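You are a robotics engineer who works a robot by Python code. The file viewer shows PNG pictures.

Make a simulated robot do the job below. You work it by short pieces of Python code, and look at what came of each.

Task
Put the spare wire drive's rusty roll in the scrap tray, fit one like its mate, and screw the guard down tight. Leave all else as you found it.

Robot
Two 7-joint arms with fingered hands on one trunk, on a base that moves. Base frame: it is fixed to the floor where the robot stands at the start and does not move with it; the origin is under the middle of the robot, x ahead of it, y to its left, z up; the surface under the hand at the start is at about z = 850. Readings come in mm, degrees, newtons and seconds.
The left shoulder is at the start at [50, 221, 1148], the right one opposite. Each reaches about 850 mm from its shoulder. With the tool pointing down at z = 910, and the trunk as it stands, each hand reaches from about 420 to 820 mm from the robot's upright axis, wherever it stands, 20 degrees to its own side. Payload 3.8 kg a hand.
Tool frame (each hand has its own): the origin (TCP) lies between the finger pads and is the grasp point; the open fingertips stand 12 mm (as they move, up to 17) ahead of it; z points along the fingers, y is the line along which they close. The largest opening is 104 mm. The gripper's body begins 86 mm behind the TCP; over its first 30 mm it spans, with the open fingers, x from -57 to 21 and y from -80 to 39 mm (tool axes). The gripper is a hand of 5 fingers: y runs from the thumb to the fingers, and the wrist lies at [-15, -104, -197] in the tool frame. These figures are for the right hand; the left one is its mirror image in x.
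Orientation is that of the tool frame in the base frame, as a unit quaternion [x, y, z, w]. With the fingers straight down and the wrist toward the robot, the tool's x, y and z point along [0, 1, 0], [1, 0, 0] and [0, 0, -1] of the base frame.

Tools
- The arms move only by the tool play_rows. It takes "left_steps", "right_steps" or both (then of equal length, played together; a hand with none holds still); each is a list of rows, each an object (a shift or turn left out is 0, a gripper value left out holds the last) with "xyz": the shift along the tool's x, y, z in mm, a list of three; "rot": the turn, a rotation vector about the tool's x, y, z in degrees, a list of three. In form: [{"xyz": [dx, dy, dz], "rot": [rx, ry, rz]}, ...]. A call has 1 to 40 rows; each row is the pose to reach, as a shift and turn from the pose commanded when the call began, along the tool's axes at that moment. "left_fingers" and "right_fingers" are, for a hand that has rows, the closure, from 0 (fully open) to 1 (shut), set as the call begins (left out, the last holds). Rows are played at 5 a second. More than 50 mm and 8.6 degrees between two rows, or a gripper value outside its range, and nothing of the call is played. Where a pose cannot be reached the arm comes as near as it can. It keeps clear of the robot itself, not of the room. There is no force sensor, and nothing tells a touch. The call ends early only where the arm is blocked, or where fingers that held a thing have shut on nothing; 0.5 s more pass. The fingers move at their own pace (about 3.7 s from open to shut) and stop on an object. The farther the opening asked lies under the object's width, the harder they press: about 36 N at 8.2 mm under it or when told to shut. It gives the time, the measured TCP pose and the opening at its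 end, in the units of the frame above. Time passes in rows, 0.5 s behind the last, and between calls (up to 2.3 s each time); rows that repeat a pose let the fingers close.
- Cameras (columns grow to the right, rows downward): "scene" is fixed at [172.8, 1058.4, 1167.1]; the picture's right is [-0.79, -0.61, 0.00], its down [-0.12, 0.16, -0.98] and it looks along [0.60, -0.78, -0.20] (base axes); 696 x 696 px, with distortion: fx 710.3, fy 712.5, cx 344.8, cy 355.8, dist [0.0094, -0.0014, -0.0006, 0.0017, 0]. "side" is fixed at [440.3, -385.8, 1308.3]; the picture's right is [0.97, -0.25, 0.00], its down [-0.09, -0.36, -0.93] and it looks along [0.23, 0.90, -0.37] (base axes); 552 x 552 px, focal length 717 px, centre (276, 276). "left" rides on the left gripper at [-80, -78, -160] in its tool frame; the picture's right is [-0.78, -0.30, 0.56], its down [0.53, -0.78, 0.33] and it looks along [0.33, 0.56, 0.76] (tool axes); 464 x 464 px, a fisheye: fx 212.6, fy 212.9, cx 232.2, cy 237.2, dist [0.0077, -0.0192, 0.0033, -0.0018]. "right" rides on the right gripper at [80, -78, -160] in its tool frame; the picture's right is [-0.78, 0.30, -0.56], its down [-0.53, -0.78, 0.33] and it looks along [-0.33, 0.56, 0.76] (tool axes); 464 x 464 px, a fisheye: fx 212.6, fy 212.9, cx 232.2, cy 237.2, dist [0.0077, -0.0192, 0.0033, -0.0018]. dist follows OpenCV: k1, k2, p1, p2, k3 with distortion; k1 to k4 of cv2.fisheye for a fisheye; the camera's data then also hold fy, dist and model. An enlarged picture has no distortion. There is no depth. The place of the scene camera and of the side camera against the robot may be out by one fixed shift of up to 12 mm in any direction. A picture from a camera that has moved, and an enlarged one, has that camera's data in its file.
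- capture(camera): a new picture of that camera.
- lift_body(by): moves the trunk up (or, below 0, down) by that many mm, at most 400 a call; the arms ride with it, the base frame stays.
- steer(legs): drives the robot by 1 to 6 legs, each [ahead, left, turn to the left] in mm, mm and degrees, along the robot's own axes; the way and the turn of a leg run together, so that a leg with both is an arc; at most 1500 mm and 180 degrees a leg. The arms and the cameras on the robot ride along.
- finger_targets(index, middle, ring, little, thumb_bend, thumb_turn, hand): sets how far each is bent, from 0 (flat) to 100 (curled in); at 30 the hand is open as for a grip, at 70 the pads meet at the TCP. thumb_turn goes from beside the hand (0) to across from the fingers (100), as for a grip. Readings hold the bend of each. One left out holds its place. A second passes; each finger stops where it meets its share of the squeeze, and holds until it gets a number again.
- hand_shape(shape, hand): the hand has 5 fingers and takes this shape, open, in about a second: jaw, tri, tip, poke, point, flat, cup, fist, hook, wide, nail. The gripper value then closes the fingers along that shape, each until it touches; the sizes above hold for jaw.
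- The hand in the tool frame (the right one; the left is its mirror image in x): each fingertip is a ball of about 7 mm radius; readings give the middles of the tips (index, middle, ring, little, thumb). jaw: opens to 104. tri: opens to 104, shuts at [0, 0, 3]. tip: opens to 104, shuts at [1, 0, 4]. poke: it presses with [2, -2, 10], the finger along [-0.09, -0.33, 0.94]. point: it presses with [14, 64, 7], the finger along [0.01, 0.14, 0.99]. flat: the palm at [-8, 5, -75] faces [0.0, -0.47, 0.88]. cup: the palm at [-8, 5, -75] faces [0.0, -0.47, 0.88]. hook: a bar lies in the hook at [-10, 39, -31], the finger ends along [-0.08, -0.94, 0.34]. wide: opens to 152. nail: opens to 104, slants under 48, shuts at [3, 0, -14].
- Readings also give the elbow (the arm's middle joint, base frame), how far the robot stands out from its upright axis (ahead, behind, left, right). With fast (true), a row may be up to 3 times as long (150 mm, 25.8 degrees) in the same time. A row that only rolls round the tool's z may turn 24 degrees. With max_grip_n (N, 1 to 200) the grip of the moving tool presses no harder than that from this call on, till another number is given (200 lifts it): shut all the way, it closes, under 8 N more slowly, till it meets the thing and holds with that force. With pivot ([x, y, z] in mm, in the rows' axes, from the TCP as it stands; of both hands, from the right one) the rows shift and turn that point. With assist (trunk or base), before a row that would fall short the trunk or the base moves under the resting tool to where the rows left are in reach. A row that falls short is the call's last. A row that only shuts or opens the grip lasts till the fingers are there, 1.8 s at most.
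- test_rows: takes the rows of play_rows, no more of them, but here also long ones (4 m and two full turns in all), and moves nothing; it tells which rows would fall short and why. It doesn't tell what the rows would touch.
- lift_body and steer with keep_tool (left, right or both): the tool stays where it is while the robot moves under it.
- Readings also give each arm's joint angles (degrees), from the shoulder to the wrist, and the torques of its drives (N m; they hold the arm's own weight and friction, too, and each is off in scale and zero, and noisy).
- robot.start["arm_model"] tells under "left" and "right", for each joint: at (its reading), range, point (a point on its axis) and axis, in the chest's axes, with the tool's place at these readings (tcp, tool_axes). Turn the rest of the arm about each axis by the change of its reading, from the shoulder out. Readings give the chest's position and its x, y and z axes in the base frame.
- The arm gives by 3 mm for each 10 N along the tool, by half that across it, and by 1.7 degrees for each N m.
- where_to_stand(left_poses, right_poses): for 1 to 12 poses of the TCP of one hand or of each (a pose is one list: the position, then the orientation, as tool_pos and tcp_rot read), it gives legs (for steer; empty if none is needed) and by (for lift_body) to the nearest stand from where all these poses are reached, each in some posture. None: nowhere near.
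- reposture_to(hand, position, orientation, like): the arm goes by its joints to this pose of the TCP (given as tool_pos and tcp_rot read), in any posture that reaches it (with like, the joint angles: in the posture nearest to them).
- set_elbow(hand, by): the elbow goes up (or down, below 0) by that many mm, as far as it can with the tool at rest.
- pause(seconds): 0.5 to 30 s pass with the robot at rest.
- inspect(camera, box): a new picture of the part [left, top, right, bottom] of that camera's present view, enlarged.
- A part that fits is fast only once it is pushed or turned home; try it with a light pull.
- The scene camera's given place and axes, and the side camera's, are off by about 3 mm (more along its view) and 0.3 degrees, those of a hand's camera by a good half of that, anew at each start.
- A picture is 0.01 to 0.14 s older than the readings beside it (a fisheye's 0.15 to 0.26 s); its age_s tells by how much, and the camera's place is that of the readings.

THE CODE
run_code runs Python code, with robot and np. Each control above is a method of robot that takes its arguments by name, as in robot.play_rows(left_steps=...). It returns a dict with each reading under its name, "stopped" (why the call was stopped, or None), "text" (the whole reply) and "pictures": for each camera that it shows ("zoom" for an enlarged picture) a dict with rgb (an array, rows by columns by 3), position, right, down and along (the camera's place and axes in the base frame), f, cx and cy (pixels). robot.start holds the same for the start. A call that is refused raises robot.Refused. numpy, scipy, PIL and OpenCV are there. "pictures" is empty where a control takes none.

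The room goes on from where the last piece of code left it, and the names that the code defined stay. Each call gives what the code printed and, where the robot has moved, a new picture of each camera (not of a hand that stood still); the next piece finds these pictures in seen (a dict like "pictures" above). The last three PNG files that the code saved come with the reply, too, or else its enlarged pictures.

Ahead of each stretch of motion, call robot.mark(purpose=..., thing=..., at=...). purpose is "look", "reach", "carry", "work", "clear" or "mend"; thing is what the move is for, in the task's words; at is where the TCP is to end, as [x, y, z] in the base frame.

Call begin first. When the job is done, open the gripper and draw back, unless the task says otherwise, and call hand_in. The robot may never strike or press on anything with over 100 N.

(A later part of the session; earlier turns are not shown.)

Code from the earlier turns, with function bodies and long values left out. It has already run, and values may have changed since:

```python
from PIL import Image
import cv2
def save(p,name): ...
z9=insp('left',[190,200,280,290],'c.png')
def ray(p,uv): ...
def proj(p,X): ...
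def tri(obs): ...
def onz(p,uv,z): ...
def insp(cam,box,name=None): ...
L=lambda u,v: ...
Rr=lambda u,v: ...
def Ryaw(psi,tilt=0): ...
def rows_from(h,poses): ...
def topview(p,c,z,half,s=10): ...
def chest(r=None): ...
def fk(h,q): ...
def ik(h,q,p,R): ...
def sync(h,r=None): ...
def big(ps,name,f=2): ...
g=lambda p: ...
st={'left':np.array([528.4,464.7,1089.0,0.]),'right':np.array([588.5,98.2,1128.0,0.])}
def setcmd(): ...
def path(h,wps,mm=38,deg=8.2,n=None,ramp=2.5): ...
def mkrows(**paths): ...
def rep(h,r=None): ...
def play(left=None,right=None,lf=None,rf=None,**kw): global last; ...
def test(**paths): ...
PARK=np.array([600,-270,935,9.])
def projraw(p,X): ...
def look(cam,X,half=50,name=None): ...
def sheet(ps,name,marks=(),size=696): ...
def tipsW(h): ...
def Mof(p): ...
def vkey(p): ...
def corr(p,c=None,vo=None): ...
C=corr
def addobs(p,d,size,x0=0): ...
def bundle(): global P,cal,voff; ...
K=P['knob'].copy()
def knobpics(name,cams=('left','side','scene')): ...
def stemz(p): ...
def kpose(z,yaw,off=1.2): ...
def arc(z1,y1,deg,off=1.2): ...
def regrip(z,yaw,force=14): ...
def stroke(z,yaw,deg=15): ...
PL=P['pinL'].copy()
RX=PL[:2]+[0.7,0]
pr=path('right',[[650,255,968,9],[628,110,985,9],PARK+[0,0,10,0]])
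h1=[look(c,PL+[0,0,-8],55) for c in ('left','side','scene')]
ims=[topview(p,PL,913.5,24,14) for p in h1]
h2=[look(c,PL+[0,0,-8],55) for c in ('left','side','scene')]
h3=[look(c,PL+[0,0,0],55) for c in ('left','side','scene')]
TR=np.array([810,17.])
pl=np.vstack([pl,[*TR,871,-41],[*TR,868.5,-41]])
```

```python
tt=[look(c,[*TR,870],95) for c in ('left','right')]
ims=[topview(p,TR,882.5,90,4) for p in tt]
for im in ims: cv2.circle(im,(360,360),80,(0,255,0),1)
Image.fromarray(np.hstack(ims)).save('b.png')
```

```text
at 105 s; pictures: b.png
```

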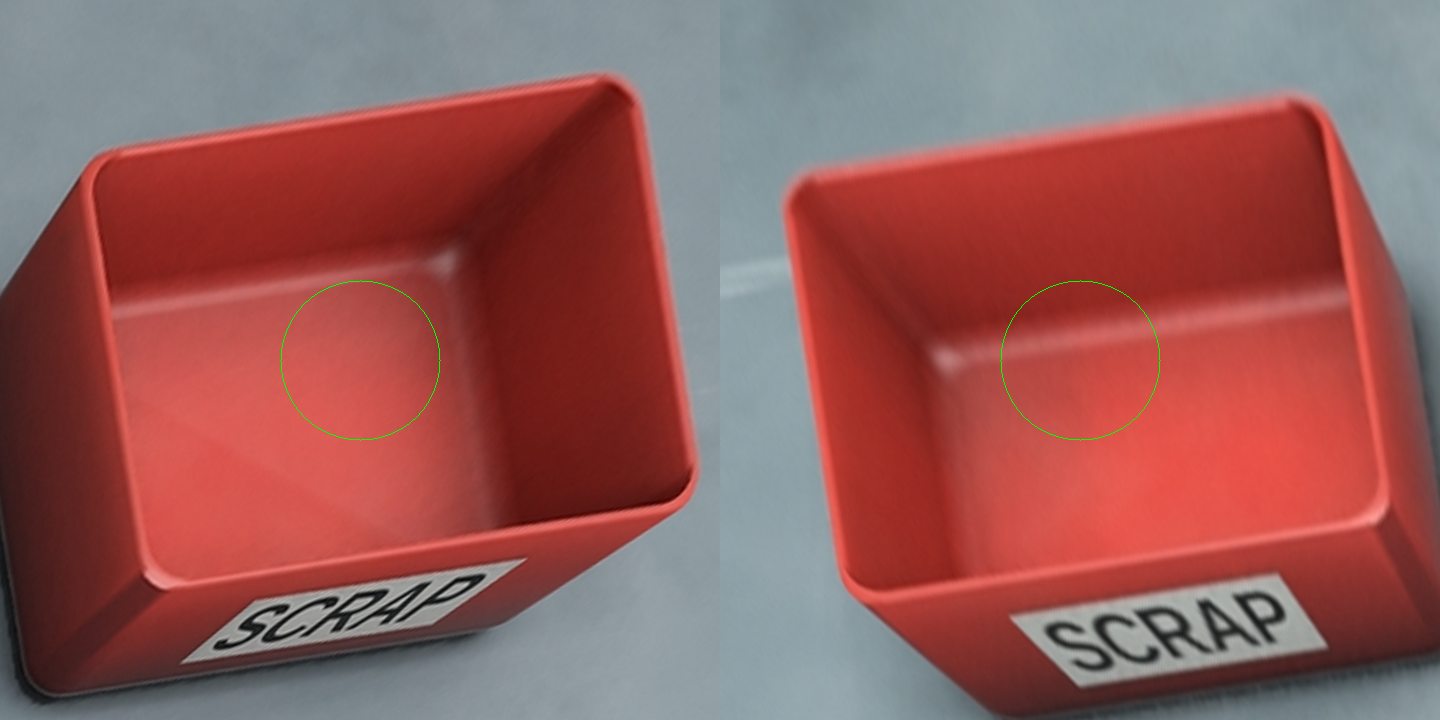

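```python
TR=np.array([812,17.])
robot.mark(purpose='carry',thing='rusty roll',at=[*TR,868.5])
pl=path('left',[[660,285,968,-41],[792,50,938,-41],[*TR,897,-41],[*TR,877,-41]],mm=32)
pl=np.vstack([pl,[*TR,871.5,-41],[*TR,868.5,-41]])
play(left=pl)
i1=look('left',[*TR,865],70)
robot.mark(purpose='clear',thing='rusty roll',at=[*TR,868.5])
play(left=[st['left']],lf=0.48)
i2=look('left',[*TR,865],70)
sheet([i1,i2],'a.png')
RD=P['red'].copy()
j1=[look(c,RD,35) for c in ('side','scene')]
ims=[topview(p,RD,RD[2],24,14) for p in j1+[z9]]
for im in ims: cv2.circle(im,(336,336),int(18.7*14),(0,255,0),1); cv2.drawMarker(im,(336,336),(0,255,0))
Image.fromarray(np.hstack(ims)).save('b.png')
```

```text
left t 108.4 cmd [812.   17.  868.5 -41. ] err [-0.4  0.3 -1.1] rot [ 0.1   0.05 -0.07] w 33.1 stopped None
   tips [[-8.4, 21.5, 4.3], [9.7, 23.2, 3.5], [25.2, -3.7, -65.1], [36.8, -5.8, -71.1], [1.1, -26.1, 2.5]] 
   q [94.8, 1.7, -105.9, 33.7, 110.3, -42.3, -14.1] tq [19.59, -1.12, 5.32, -1.41, 0.18, 0.87, 0.04] elbow [451.9, 240.2, 1126.0] chest [119.9, 39.0, 1154.8]
left t 110.1 cmd [812.   17.  868.5 -41. ] err [-0.3 -0.2 -1. ] rot [ 0.1   0.05 -0.07] w 53.5 stopped None
   tips [[-9.1, 33.8, 4.0], [9.4, 34.3, 3.8], [25.3, -7.2, -55.3], [36.7, -8.9, -63.0], [0.2, -34.8, 3.2]] 
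   q [94.7, 1.5, -105.8, 33.4, 110.3, -42.4, -14.3] tq [19.04, -0.55, 4.96, -1.19, 0.19, 0.67, 0.09] elbow [449.8, 237.9, 1125.7] chest [119.8, 38.9, 1154.8]
at 110 s; pictures: scene, left, side, a.png
```

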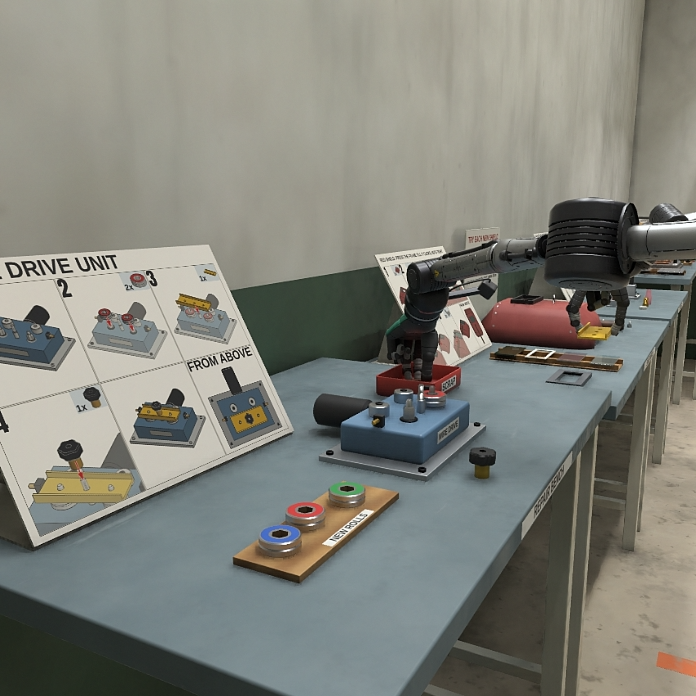

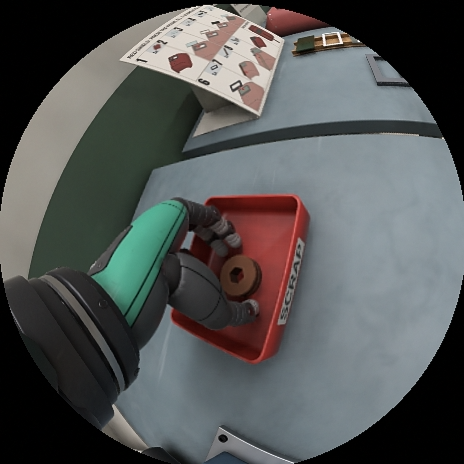

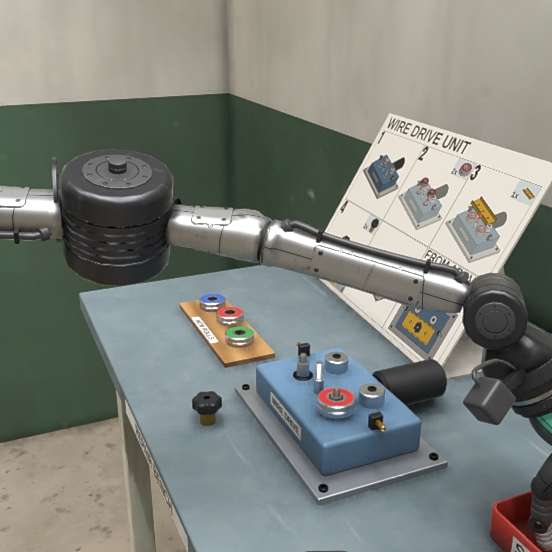

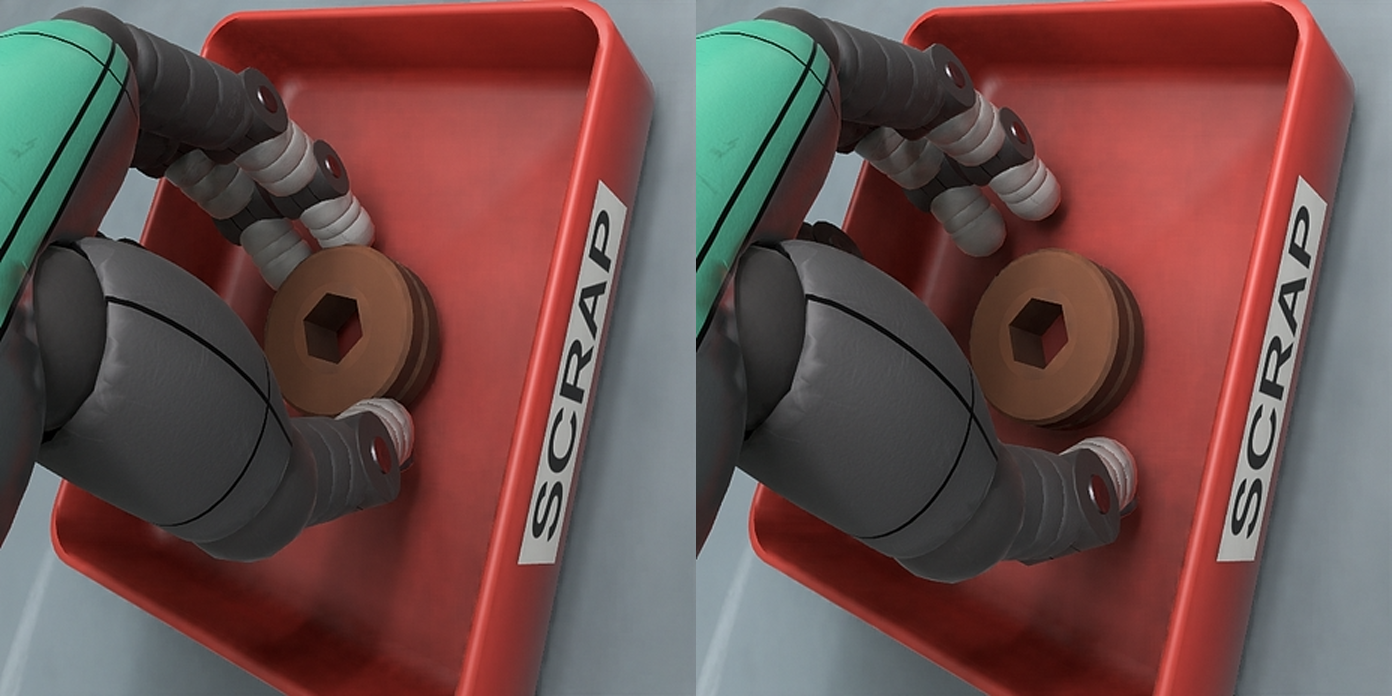

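View /workdir/runs/start0/b.png

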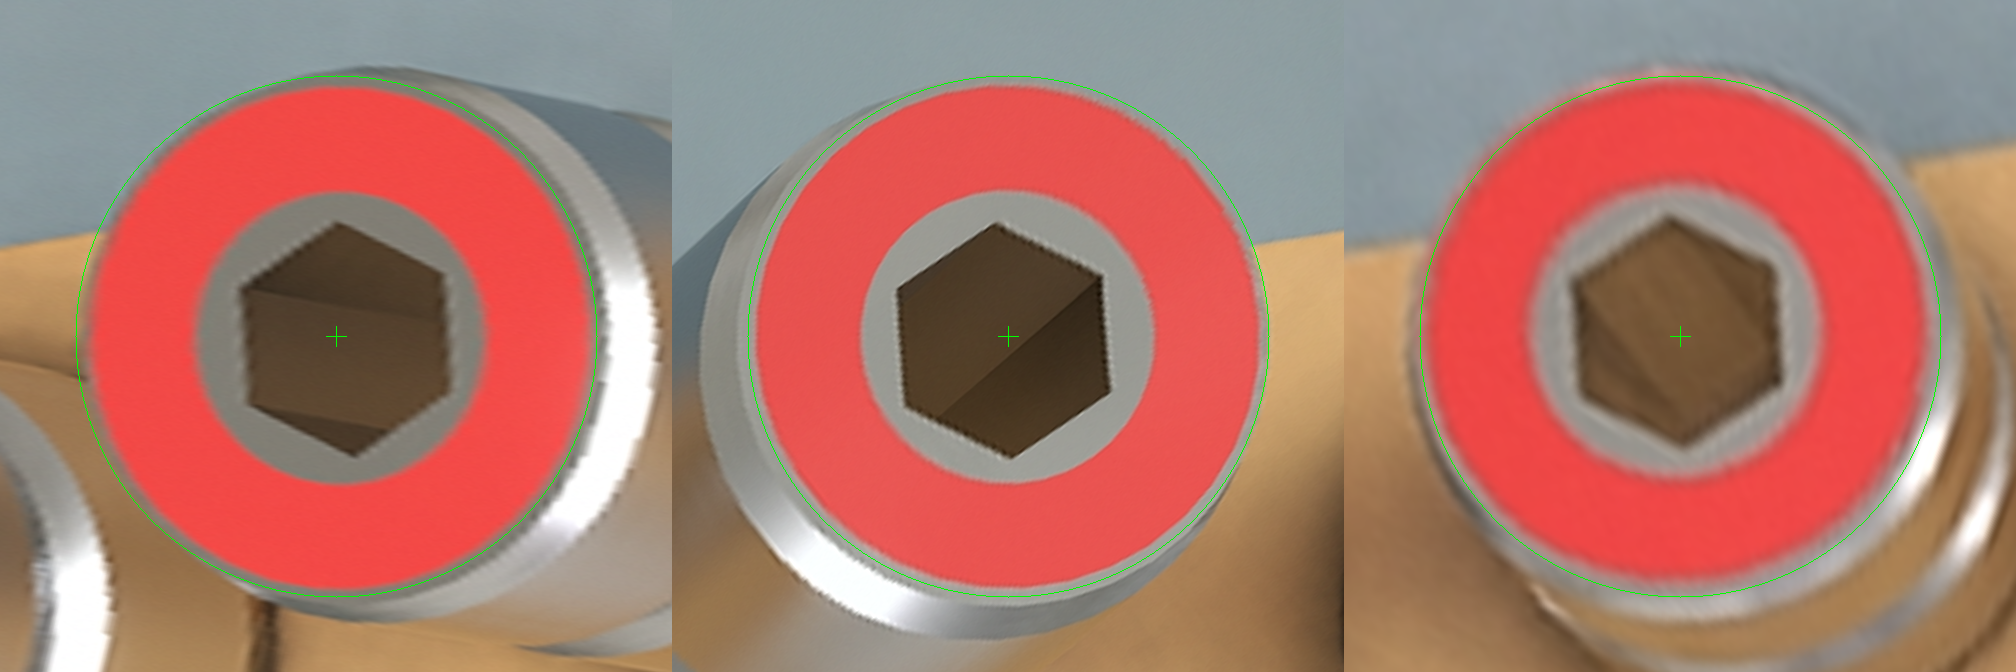

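```python
NX=RD[:2]+[0.7,0]
robot.mark(purpose='reach',thing='new red roll',at=[*NX,872.3])
pl=path('left',[[*TR,900,-41],[790,70,955,-37],[680,330,975,-8],[612,545,935,12],[*NX,895,13.9]],mm=42)
print(pl);test(left=pl)
play(left=pl)
last=robot.pause(seconds=0.5)
j2=[look(c,RD+[0,0,5],55) for c in ('left','side','scene')];sheet(j2,'a.png',[RD]+list(tipsW('left')[[0,1,4]]))
```

```text
[[812.    17.   884.93 -41.  ]
 [809.75  22.45 916.56 -40.61]
 [798.55  49.44 945.01 -38.62]
 [783.64  84.96 958.1  -35.65]
 [767.28 122.22 963.63 -31.72]
 [750.7  159.61 967.52 -27.44]
 [734.2  197.12 970.42 -23.02]
 [717.96 234.79 972.58 -18.59]
 [702.17 272.68 974.07 -14.21]
 [687.08 310.88 974.89  -9.99]
 [673.11 349.5  974.63  -6.07]
 [659.92 388.32 972.13  -2.39]
 [647.24 427.15 967.75   1.16]
 [635.   465.85 961.48   4.64]
 [623.31 504.22 952.66   8.1 ]
 [612.95 541.01 937.99  11.57]
 [609.04 558.17 911.07  13.46]
 [608.51 561.41 895.    13.9 ]]
every row is in reach
left fingertips at the last pose, as now bent (base frame): [[644.0, 561.0, 891.0], [639.0, 578.0, 891.0], [596.0, 584.0, 951.0], [592.0, 596.0, 958.0], [575.0, 553.0, 892.0]]
left t 114.2 cmd [608.51 561.41 895.    13.9 ] err [-2.01  1.19 -0.9 ] rot [-0.02  0.16  0.23] w 53.7 stopped None
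   tips [[-9.1, 33.8, 4.0], [9.4, 34.3, 3.8], [25.2, -6.9, -55.2], [36.4, -8.5, -60.7], [0.2, -34.8, 3.2]] 
   q [120.1, 92.6, -120.5, 97.7, 72.0, -47.6, 26.7] tq [7.36, -5.45, 8.85, 0.12, -0.3, 0.66, 0.14] elbow [178.3, 552.4, 1138.5] chest [119.8, 39.1, 1154.3]
at 115 s; pictures: scene, left, side
```

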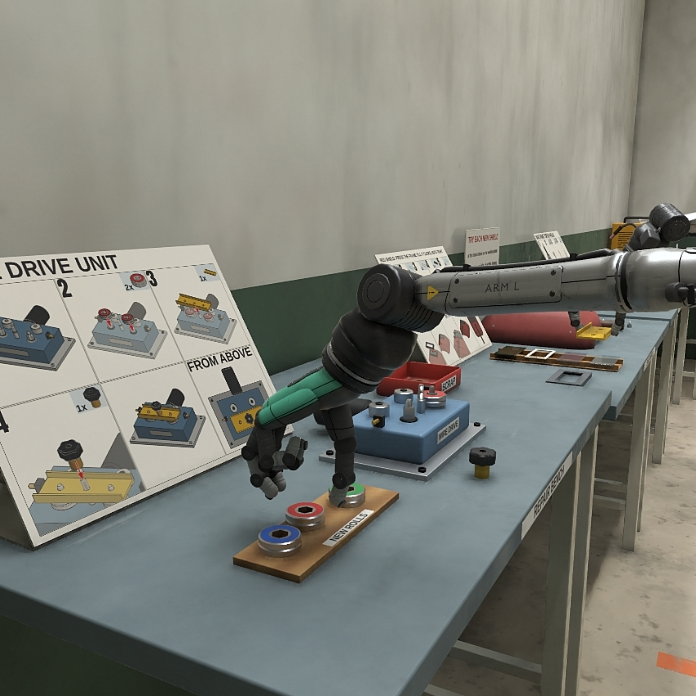

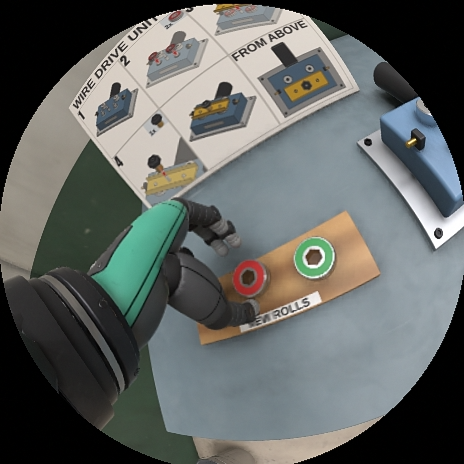

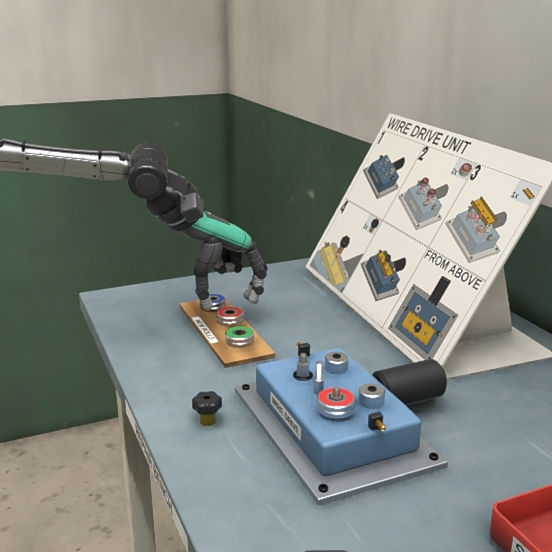

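View /workdir/runs/start0/a.png

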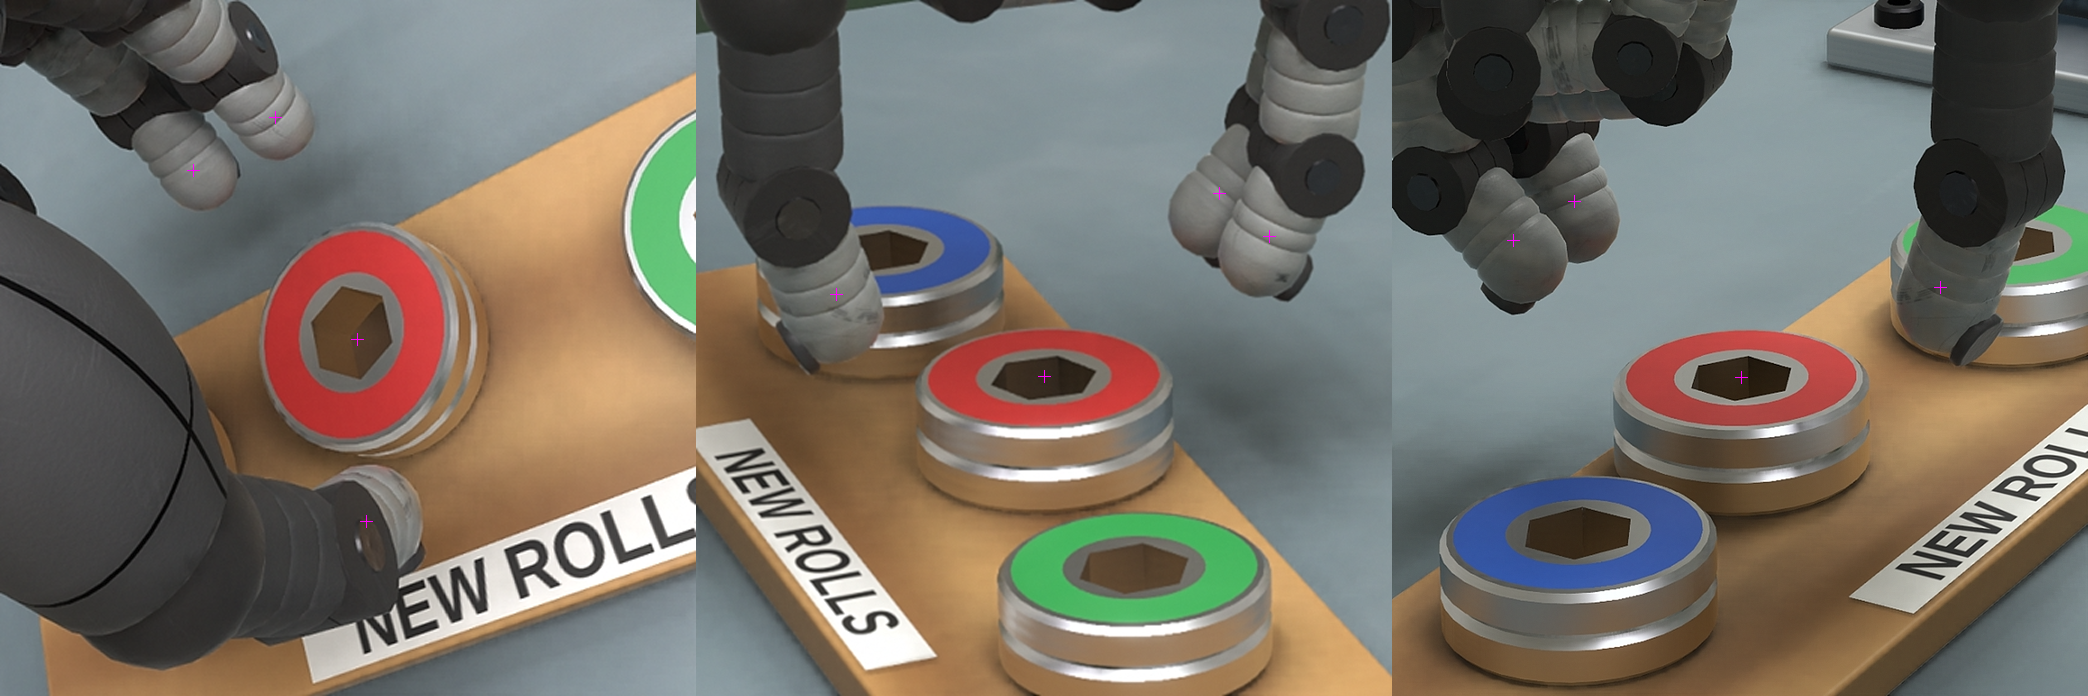

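```python
def px(p,u,v,size=696,x0=0):
    f=size/p['rgb'].shape[0];return ((u-x0+.5)/f-.5,(v+.5)/f-.5)
X=onz(C(j2[0]),px(j2[0],352,332),RD[2]+0.9);print(X)
NX=X[:2]+[0.5,0.1]
robot.mark(purpose='reach',thing='new red roll',at=[*NX,872.3])
play(left=path('left',[[*NX,872.3,13.9]],mm=11),lf=0.52)
play(left=[st['left']],lf=1.0,max_grip_n=14)
j3=[look(c,RD+[0,0,0],45) for c in ('left','side','scene')];sheet(j3,'a.png',[RD])
```

```text
[608.91 561.69 871.8 ]
left t 115.7 cmd [609.41 561.79 872.3   13.9 ] err [-0.61 -0.59 -0.8 ] rot [-0.02  0.16  0.23] w 50.0 stopped None
   tips [[-8.8, 32.3, 4.2], [8.5, 31.7, 4.2], [25.2, -6.9, -55.2], [36.4, -8.5, -60.7], [-0.1, -33.4, 2.4]] 
   q [117.6, 91.3, -121.9, 96.6, 71.1, -43.8, 28.3] tq [7.39, -4.68, 8.67, 0.7, -0.31, 0.71, 0.12] elbow [186.0, 552.7, 1139.8] chest [119.8, 39.1, 1154.3]
left t 117.2 cmd [609.41 561.79 872.3   13.9 ] err [-0.41 -0.59 -1.2 ] rot [-0.02  0.16  0.23] w 33.4 stopped None
   tips [[-9.2, 22.6, 4.1], [8.4, 23.5, 3.7], [24.7, -6.4, -60.6], [35.9, -6.5, -65.7], [-0.6, -24.5, 2.9]] 
   q [117.5, 91.3, -122.0, 96.6, 71.0, -43.7, 28.4] tq [7.98, -4.58, 8.91, 0.19, -0.1, 0.62, 0.09] elbow [186.0, 552.7, 1139.8] chest [119.9, 39.1, 1154.3]
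at 117 s; pictures: scene, left, side
```

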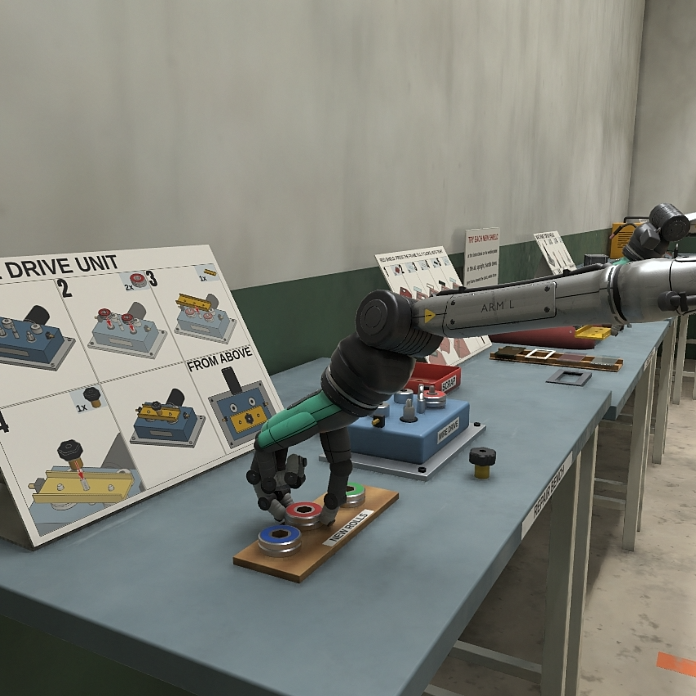

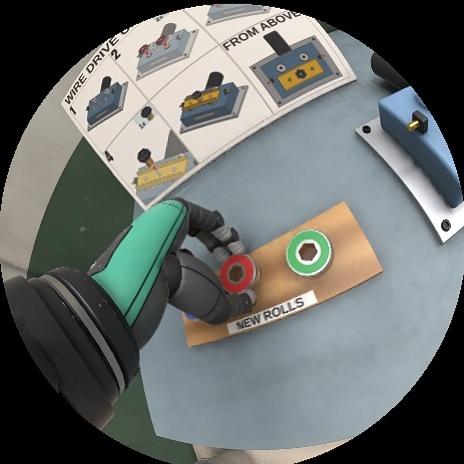

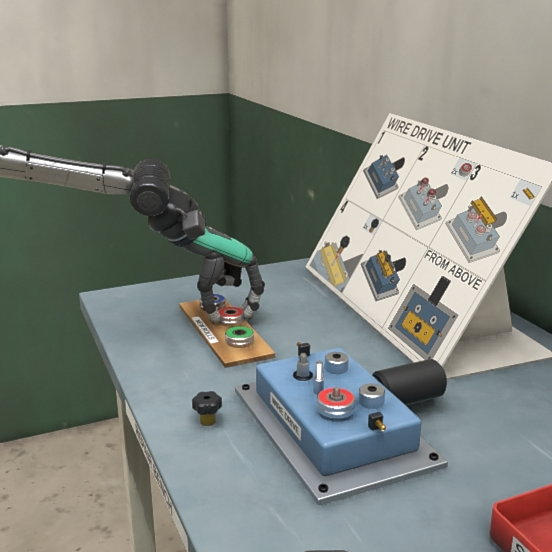

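View /workdir/runs/start0/a.png

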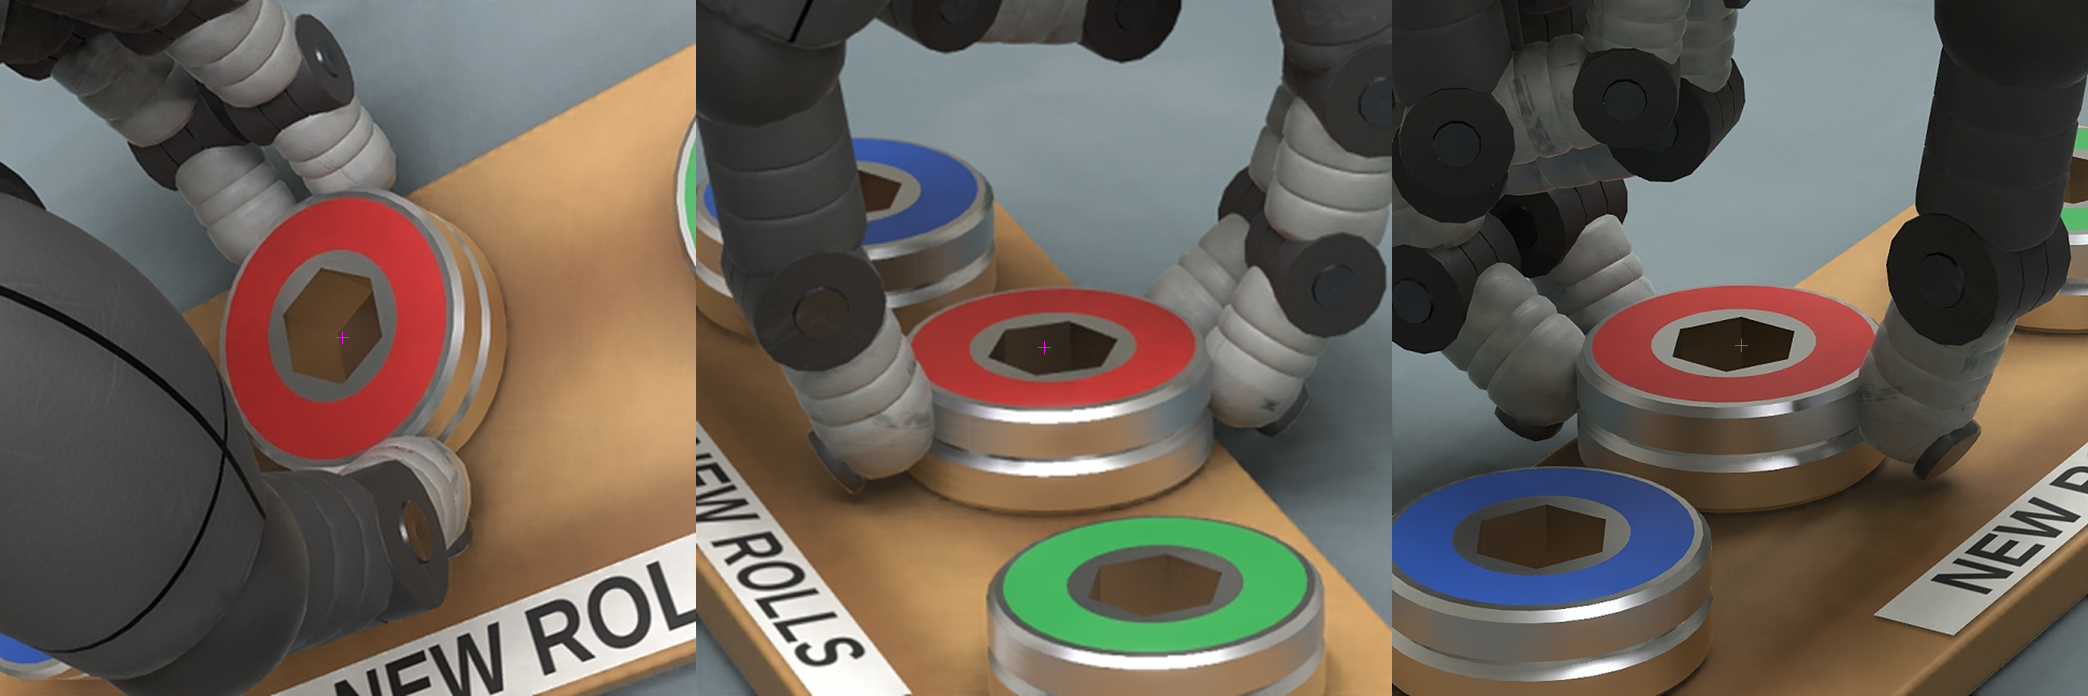

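```python
robot.mark(purpose='carry',thing='new red roll',at=[*RX,914.5])
pl=path('left',[[*(NX+[0,-2]),900,13],[622,470,952,-8],[643,330,960,-38],[*RX,946,-41]],mm=32)
play(left=pl)
last=robot.pause(seconds=0.5)
j4=[look(c,PL+[0,0,5],45) for c in ('left','side','scene')];sheet(j4,'a.png',[PL,[*PL[:2],944.6]])
ims=[topview(p,PL,944.6,24,14) for p in j4]
for im in ims: cv2.circle(im,(336,336),int(18*14),(0,255,0),1); cv2.drawMarker(im,(336,336),(0,255,0))
Image.fromarray(np.hstack(ims)).save('b.png')
```

```text
left t 120.1 cmd [645.75 312.14 946.   -41.  ] err [-0.35 -1.04 -0.5 ] rot [ 0.    0.   -0.07] w 32.5 stopped None
   tips [[-8.6, 22.0, 4.0], [8.4, 23.5, 3.7], [25.3, -4.5, -65.3], [36.7, -5.9, -71.3], [-0.6, -24.5, 2.9]] 
   q [117.1, 70.8, -113.4, 102.0, 104.2, -47.5, -15.4] tq [11.65, -2.85, 9.34, -0.17, 0.16, 0.9, 0.11] elbow [278.3, 528.8, 1177.5] chest [120.6, 40.8, 1153.5]
at 121 s; pictures: scene, left, side
```

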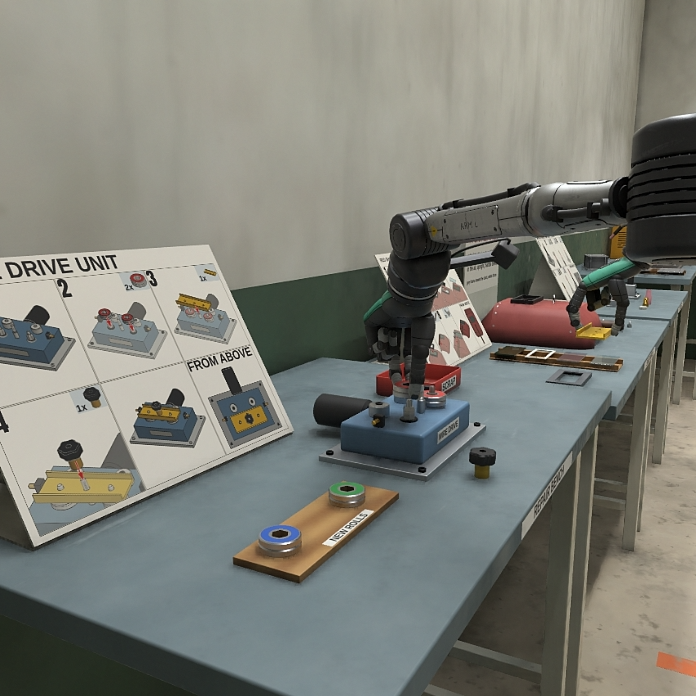

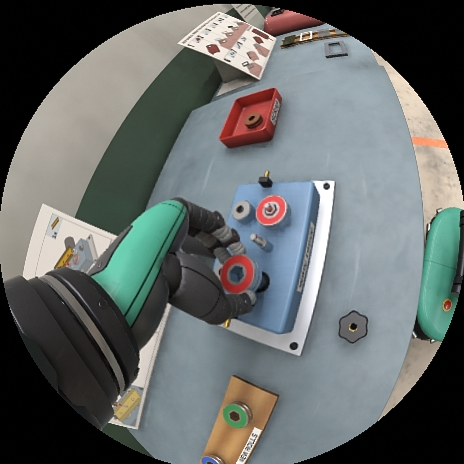

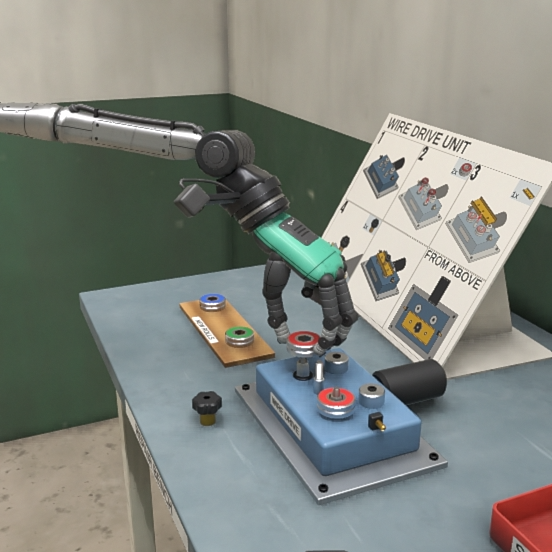

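View /workdir/runs/start0/a.png

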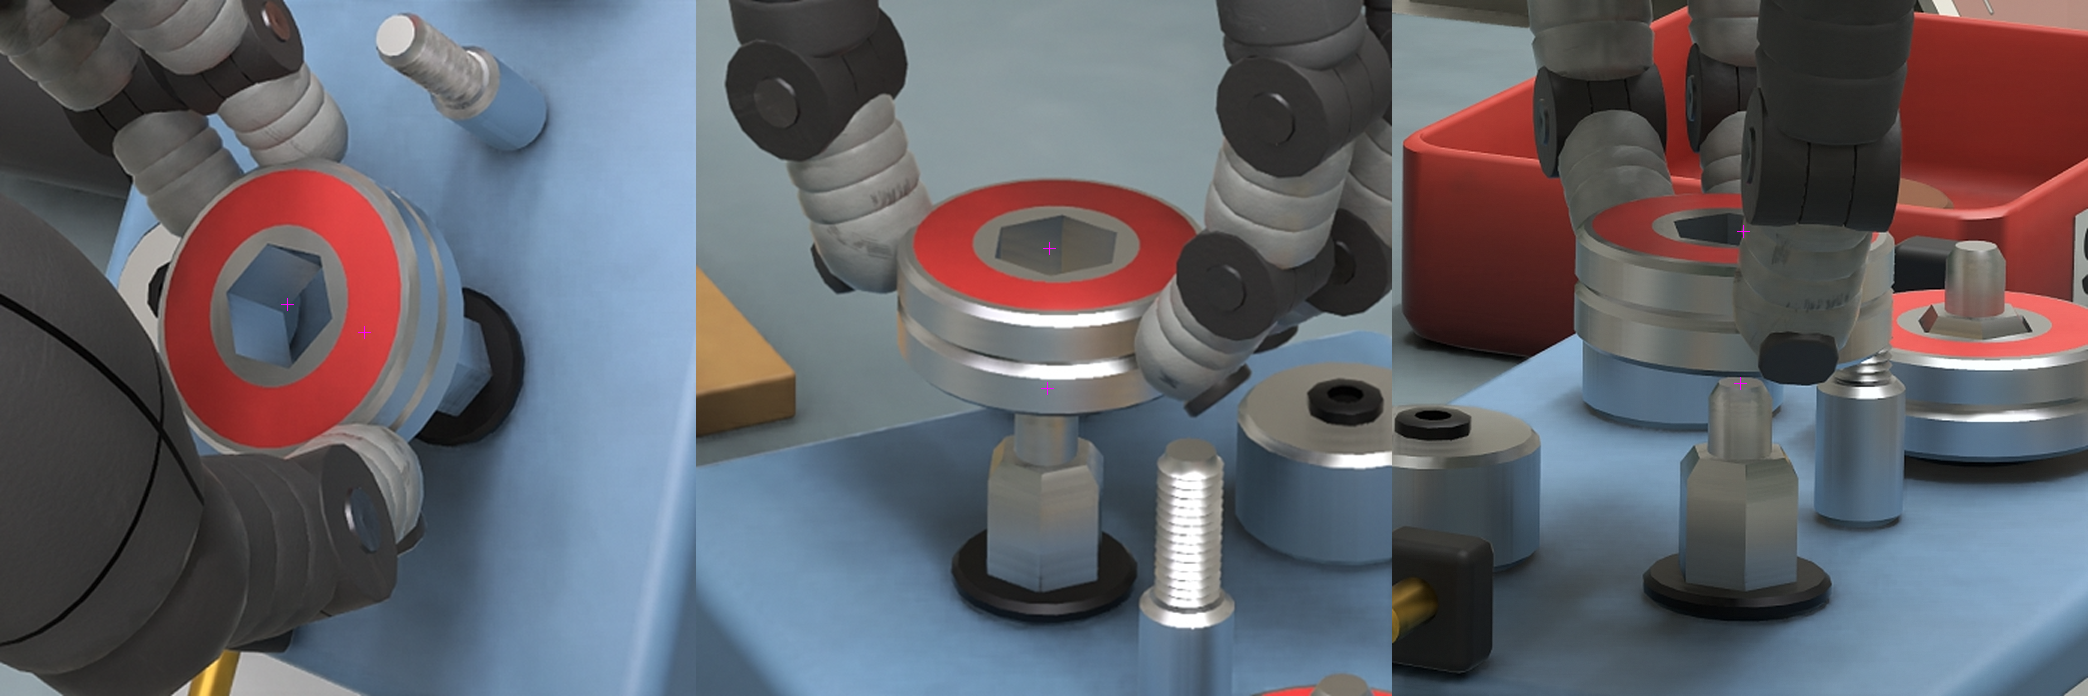

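View /workdir/runs/start0/b.png

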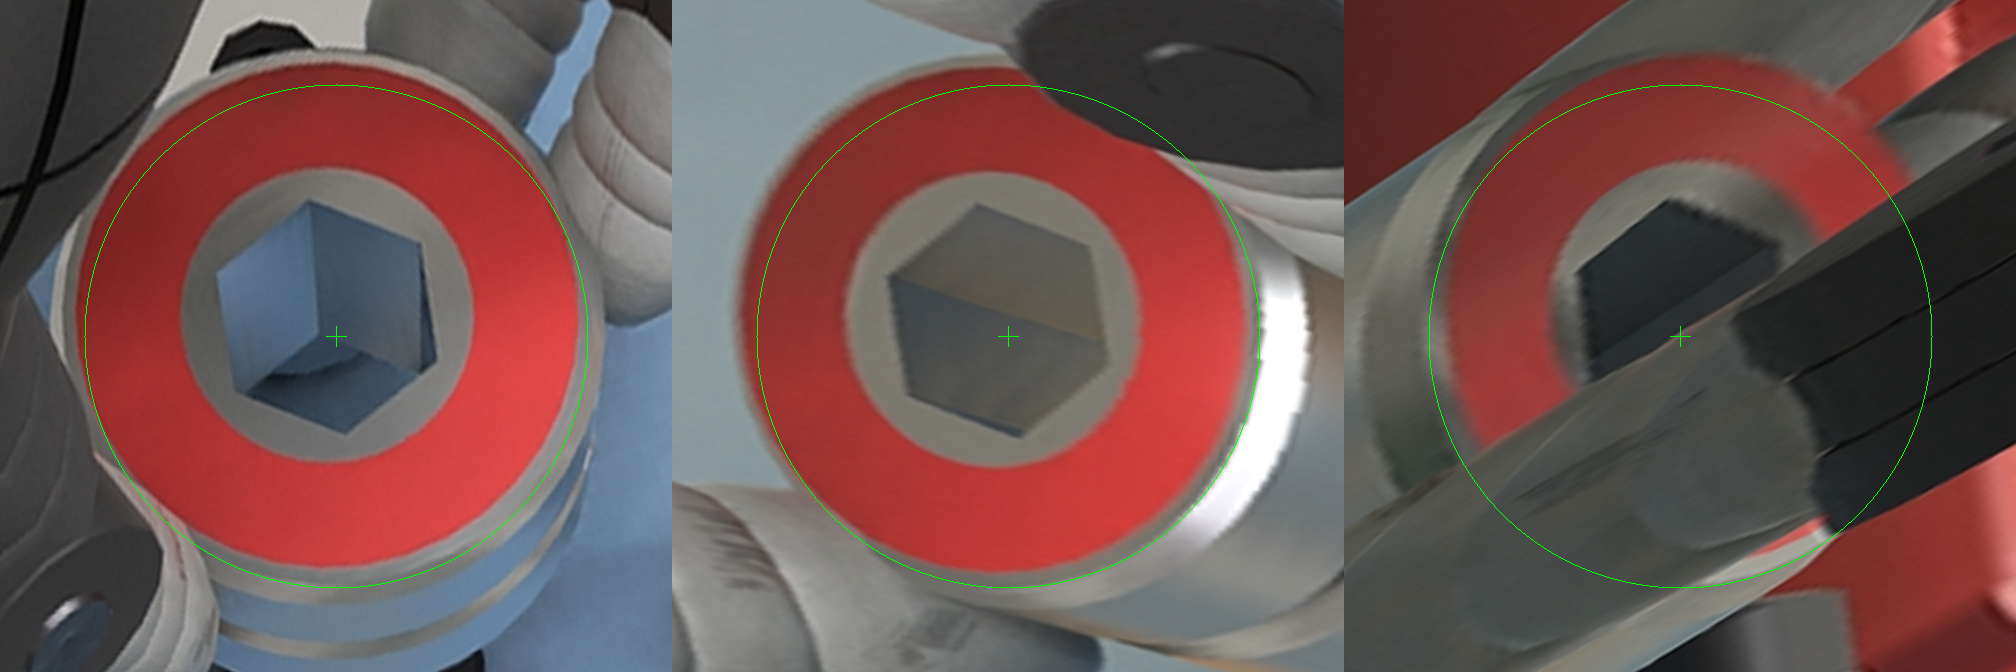

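```python
IX=np.array([644.85,312.3])
robot.mark(purpose='work',thing='new red roll',at=[*IX,913])
play(left=[[*IX,z,-40.9] for z in (943,939,935,931.5,929,927,925,923)])
j5=[look(c,PL+[0,0,-5],45) for c in ('left','side','scene')];sheet(j5,'a.png',[PL])
```

```text
left t 122.7 cmd [644.85 312.3  923.   -40.9 ] err [-0.25 -0.5  -1.1 ] rot [ 0.15 -0.06 -0.07] w 32.0 stopped None
   tips [[-8.6, 22.0, 4.0], [8.4, 23.5, 3.7], [25.3, -4.5, -65.3], [36.7, -5.9, -71.3], [-0.6, -24.5, 2.9]] 
   q [114.4, 70.8, -113.9, 102.0, 103.0, -44.5, -15.8] tq [12.07, -1.67, 9.19, -0.37, 0.07, 0.52, -0.02] elbow [283.0, 527.3, 1171.7] chest [120.5, 40.5, 1153.5]
at 123 s; pictures: scene, left, side
```

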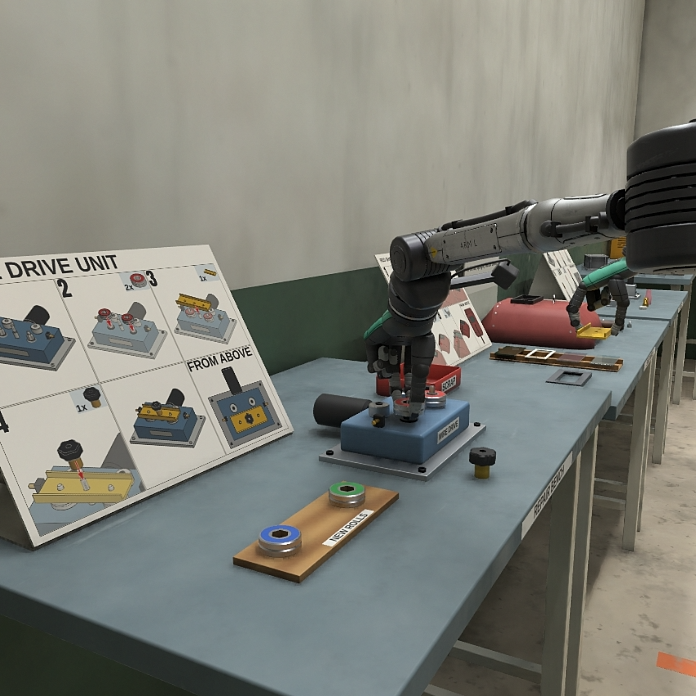

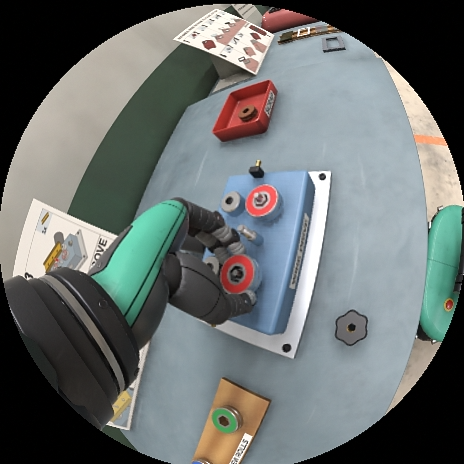

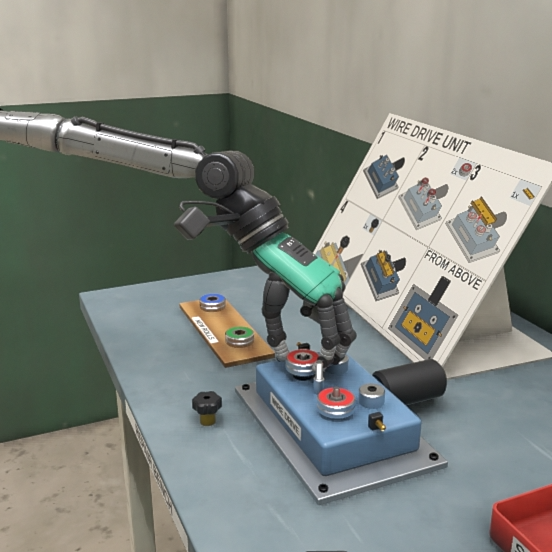

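View /workdir/runs/start0/a.png

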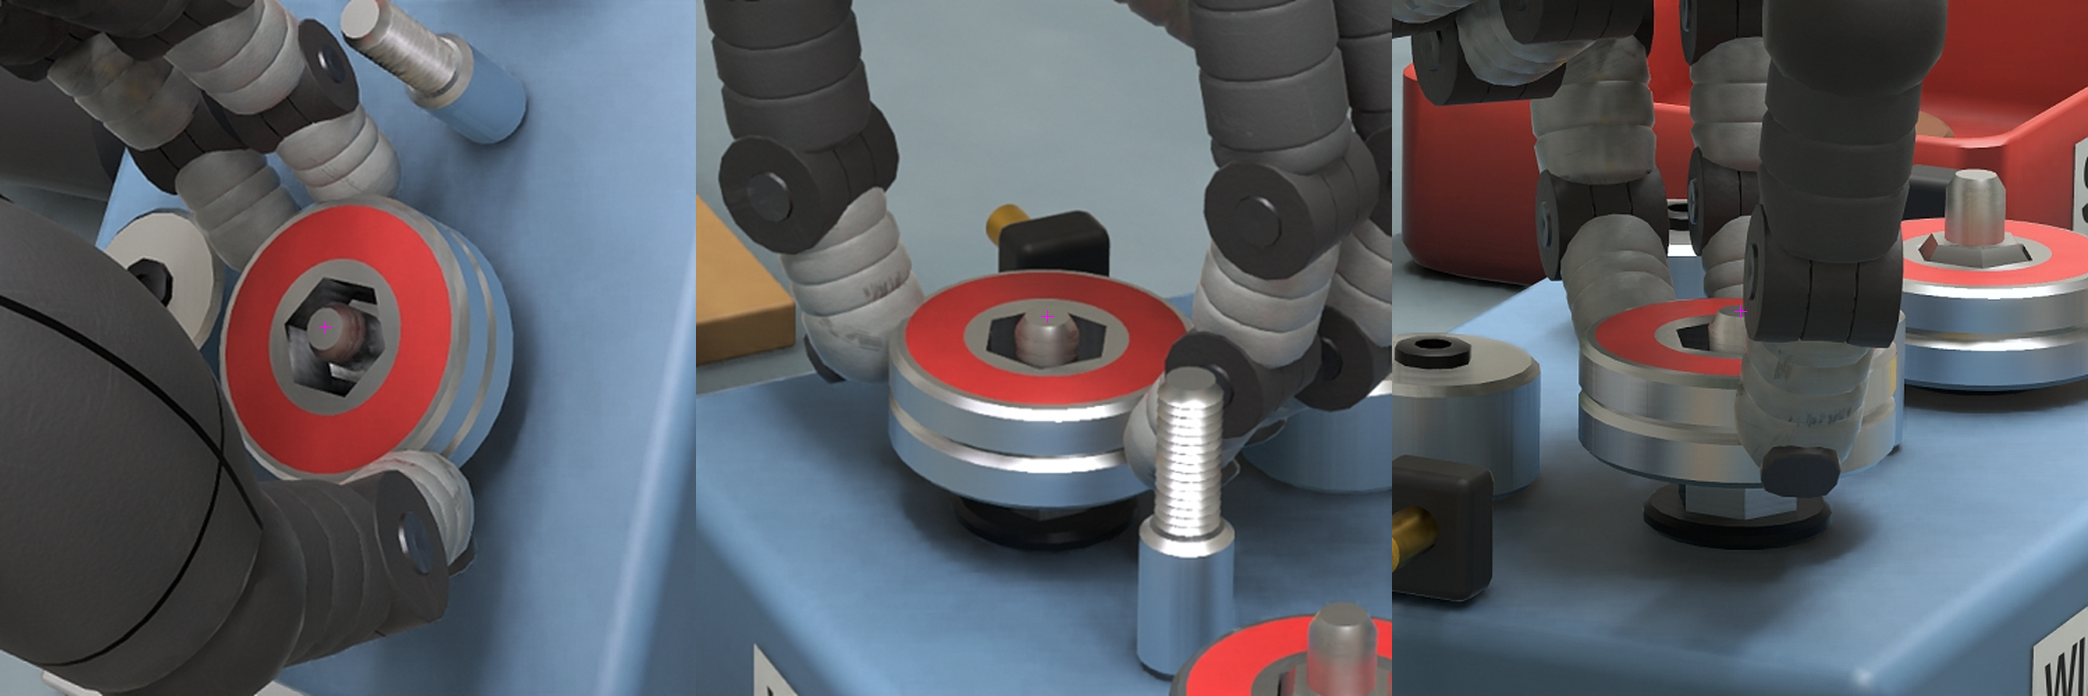

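```python
play(left=[[*(IX+[.15,0]),z,-40.9] for z in (920.5,918,916,914.5,913.3,912.5)])
j6=[look(c,PL+[0,0,-8],55) for c in ('left','side','scene')];sheet(j6,'a.png',[[*PL[:2],913.5]])
```

```text
left t 124.1 cmd [645.  312.3 912.5 -40.9] err [0.8 0.1 1.6] rot [ 0.05 -0.1  -0.07] w 32.3 stopped None
   tips [[-8.6, 22.0, 4.0], [8.4, 23.5, 3.7], [25.3, -4.5, -65.3], [36.7, -5.9, -71.3], [-1.3, -23.8, 3.1]] 
   q [113.2, 70.7, -114.0, 101.8, 102.7, -43.4, -16.1] tq [9.24, -3.08, 6.88, -0.51, -0.08, 0.45, 0.01] elbow [278.9, 529.1, 1169.5] chest [120.3, 38.4, 1153.5]
at 124 s; pictures: scene, left, side
```

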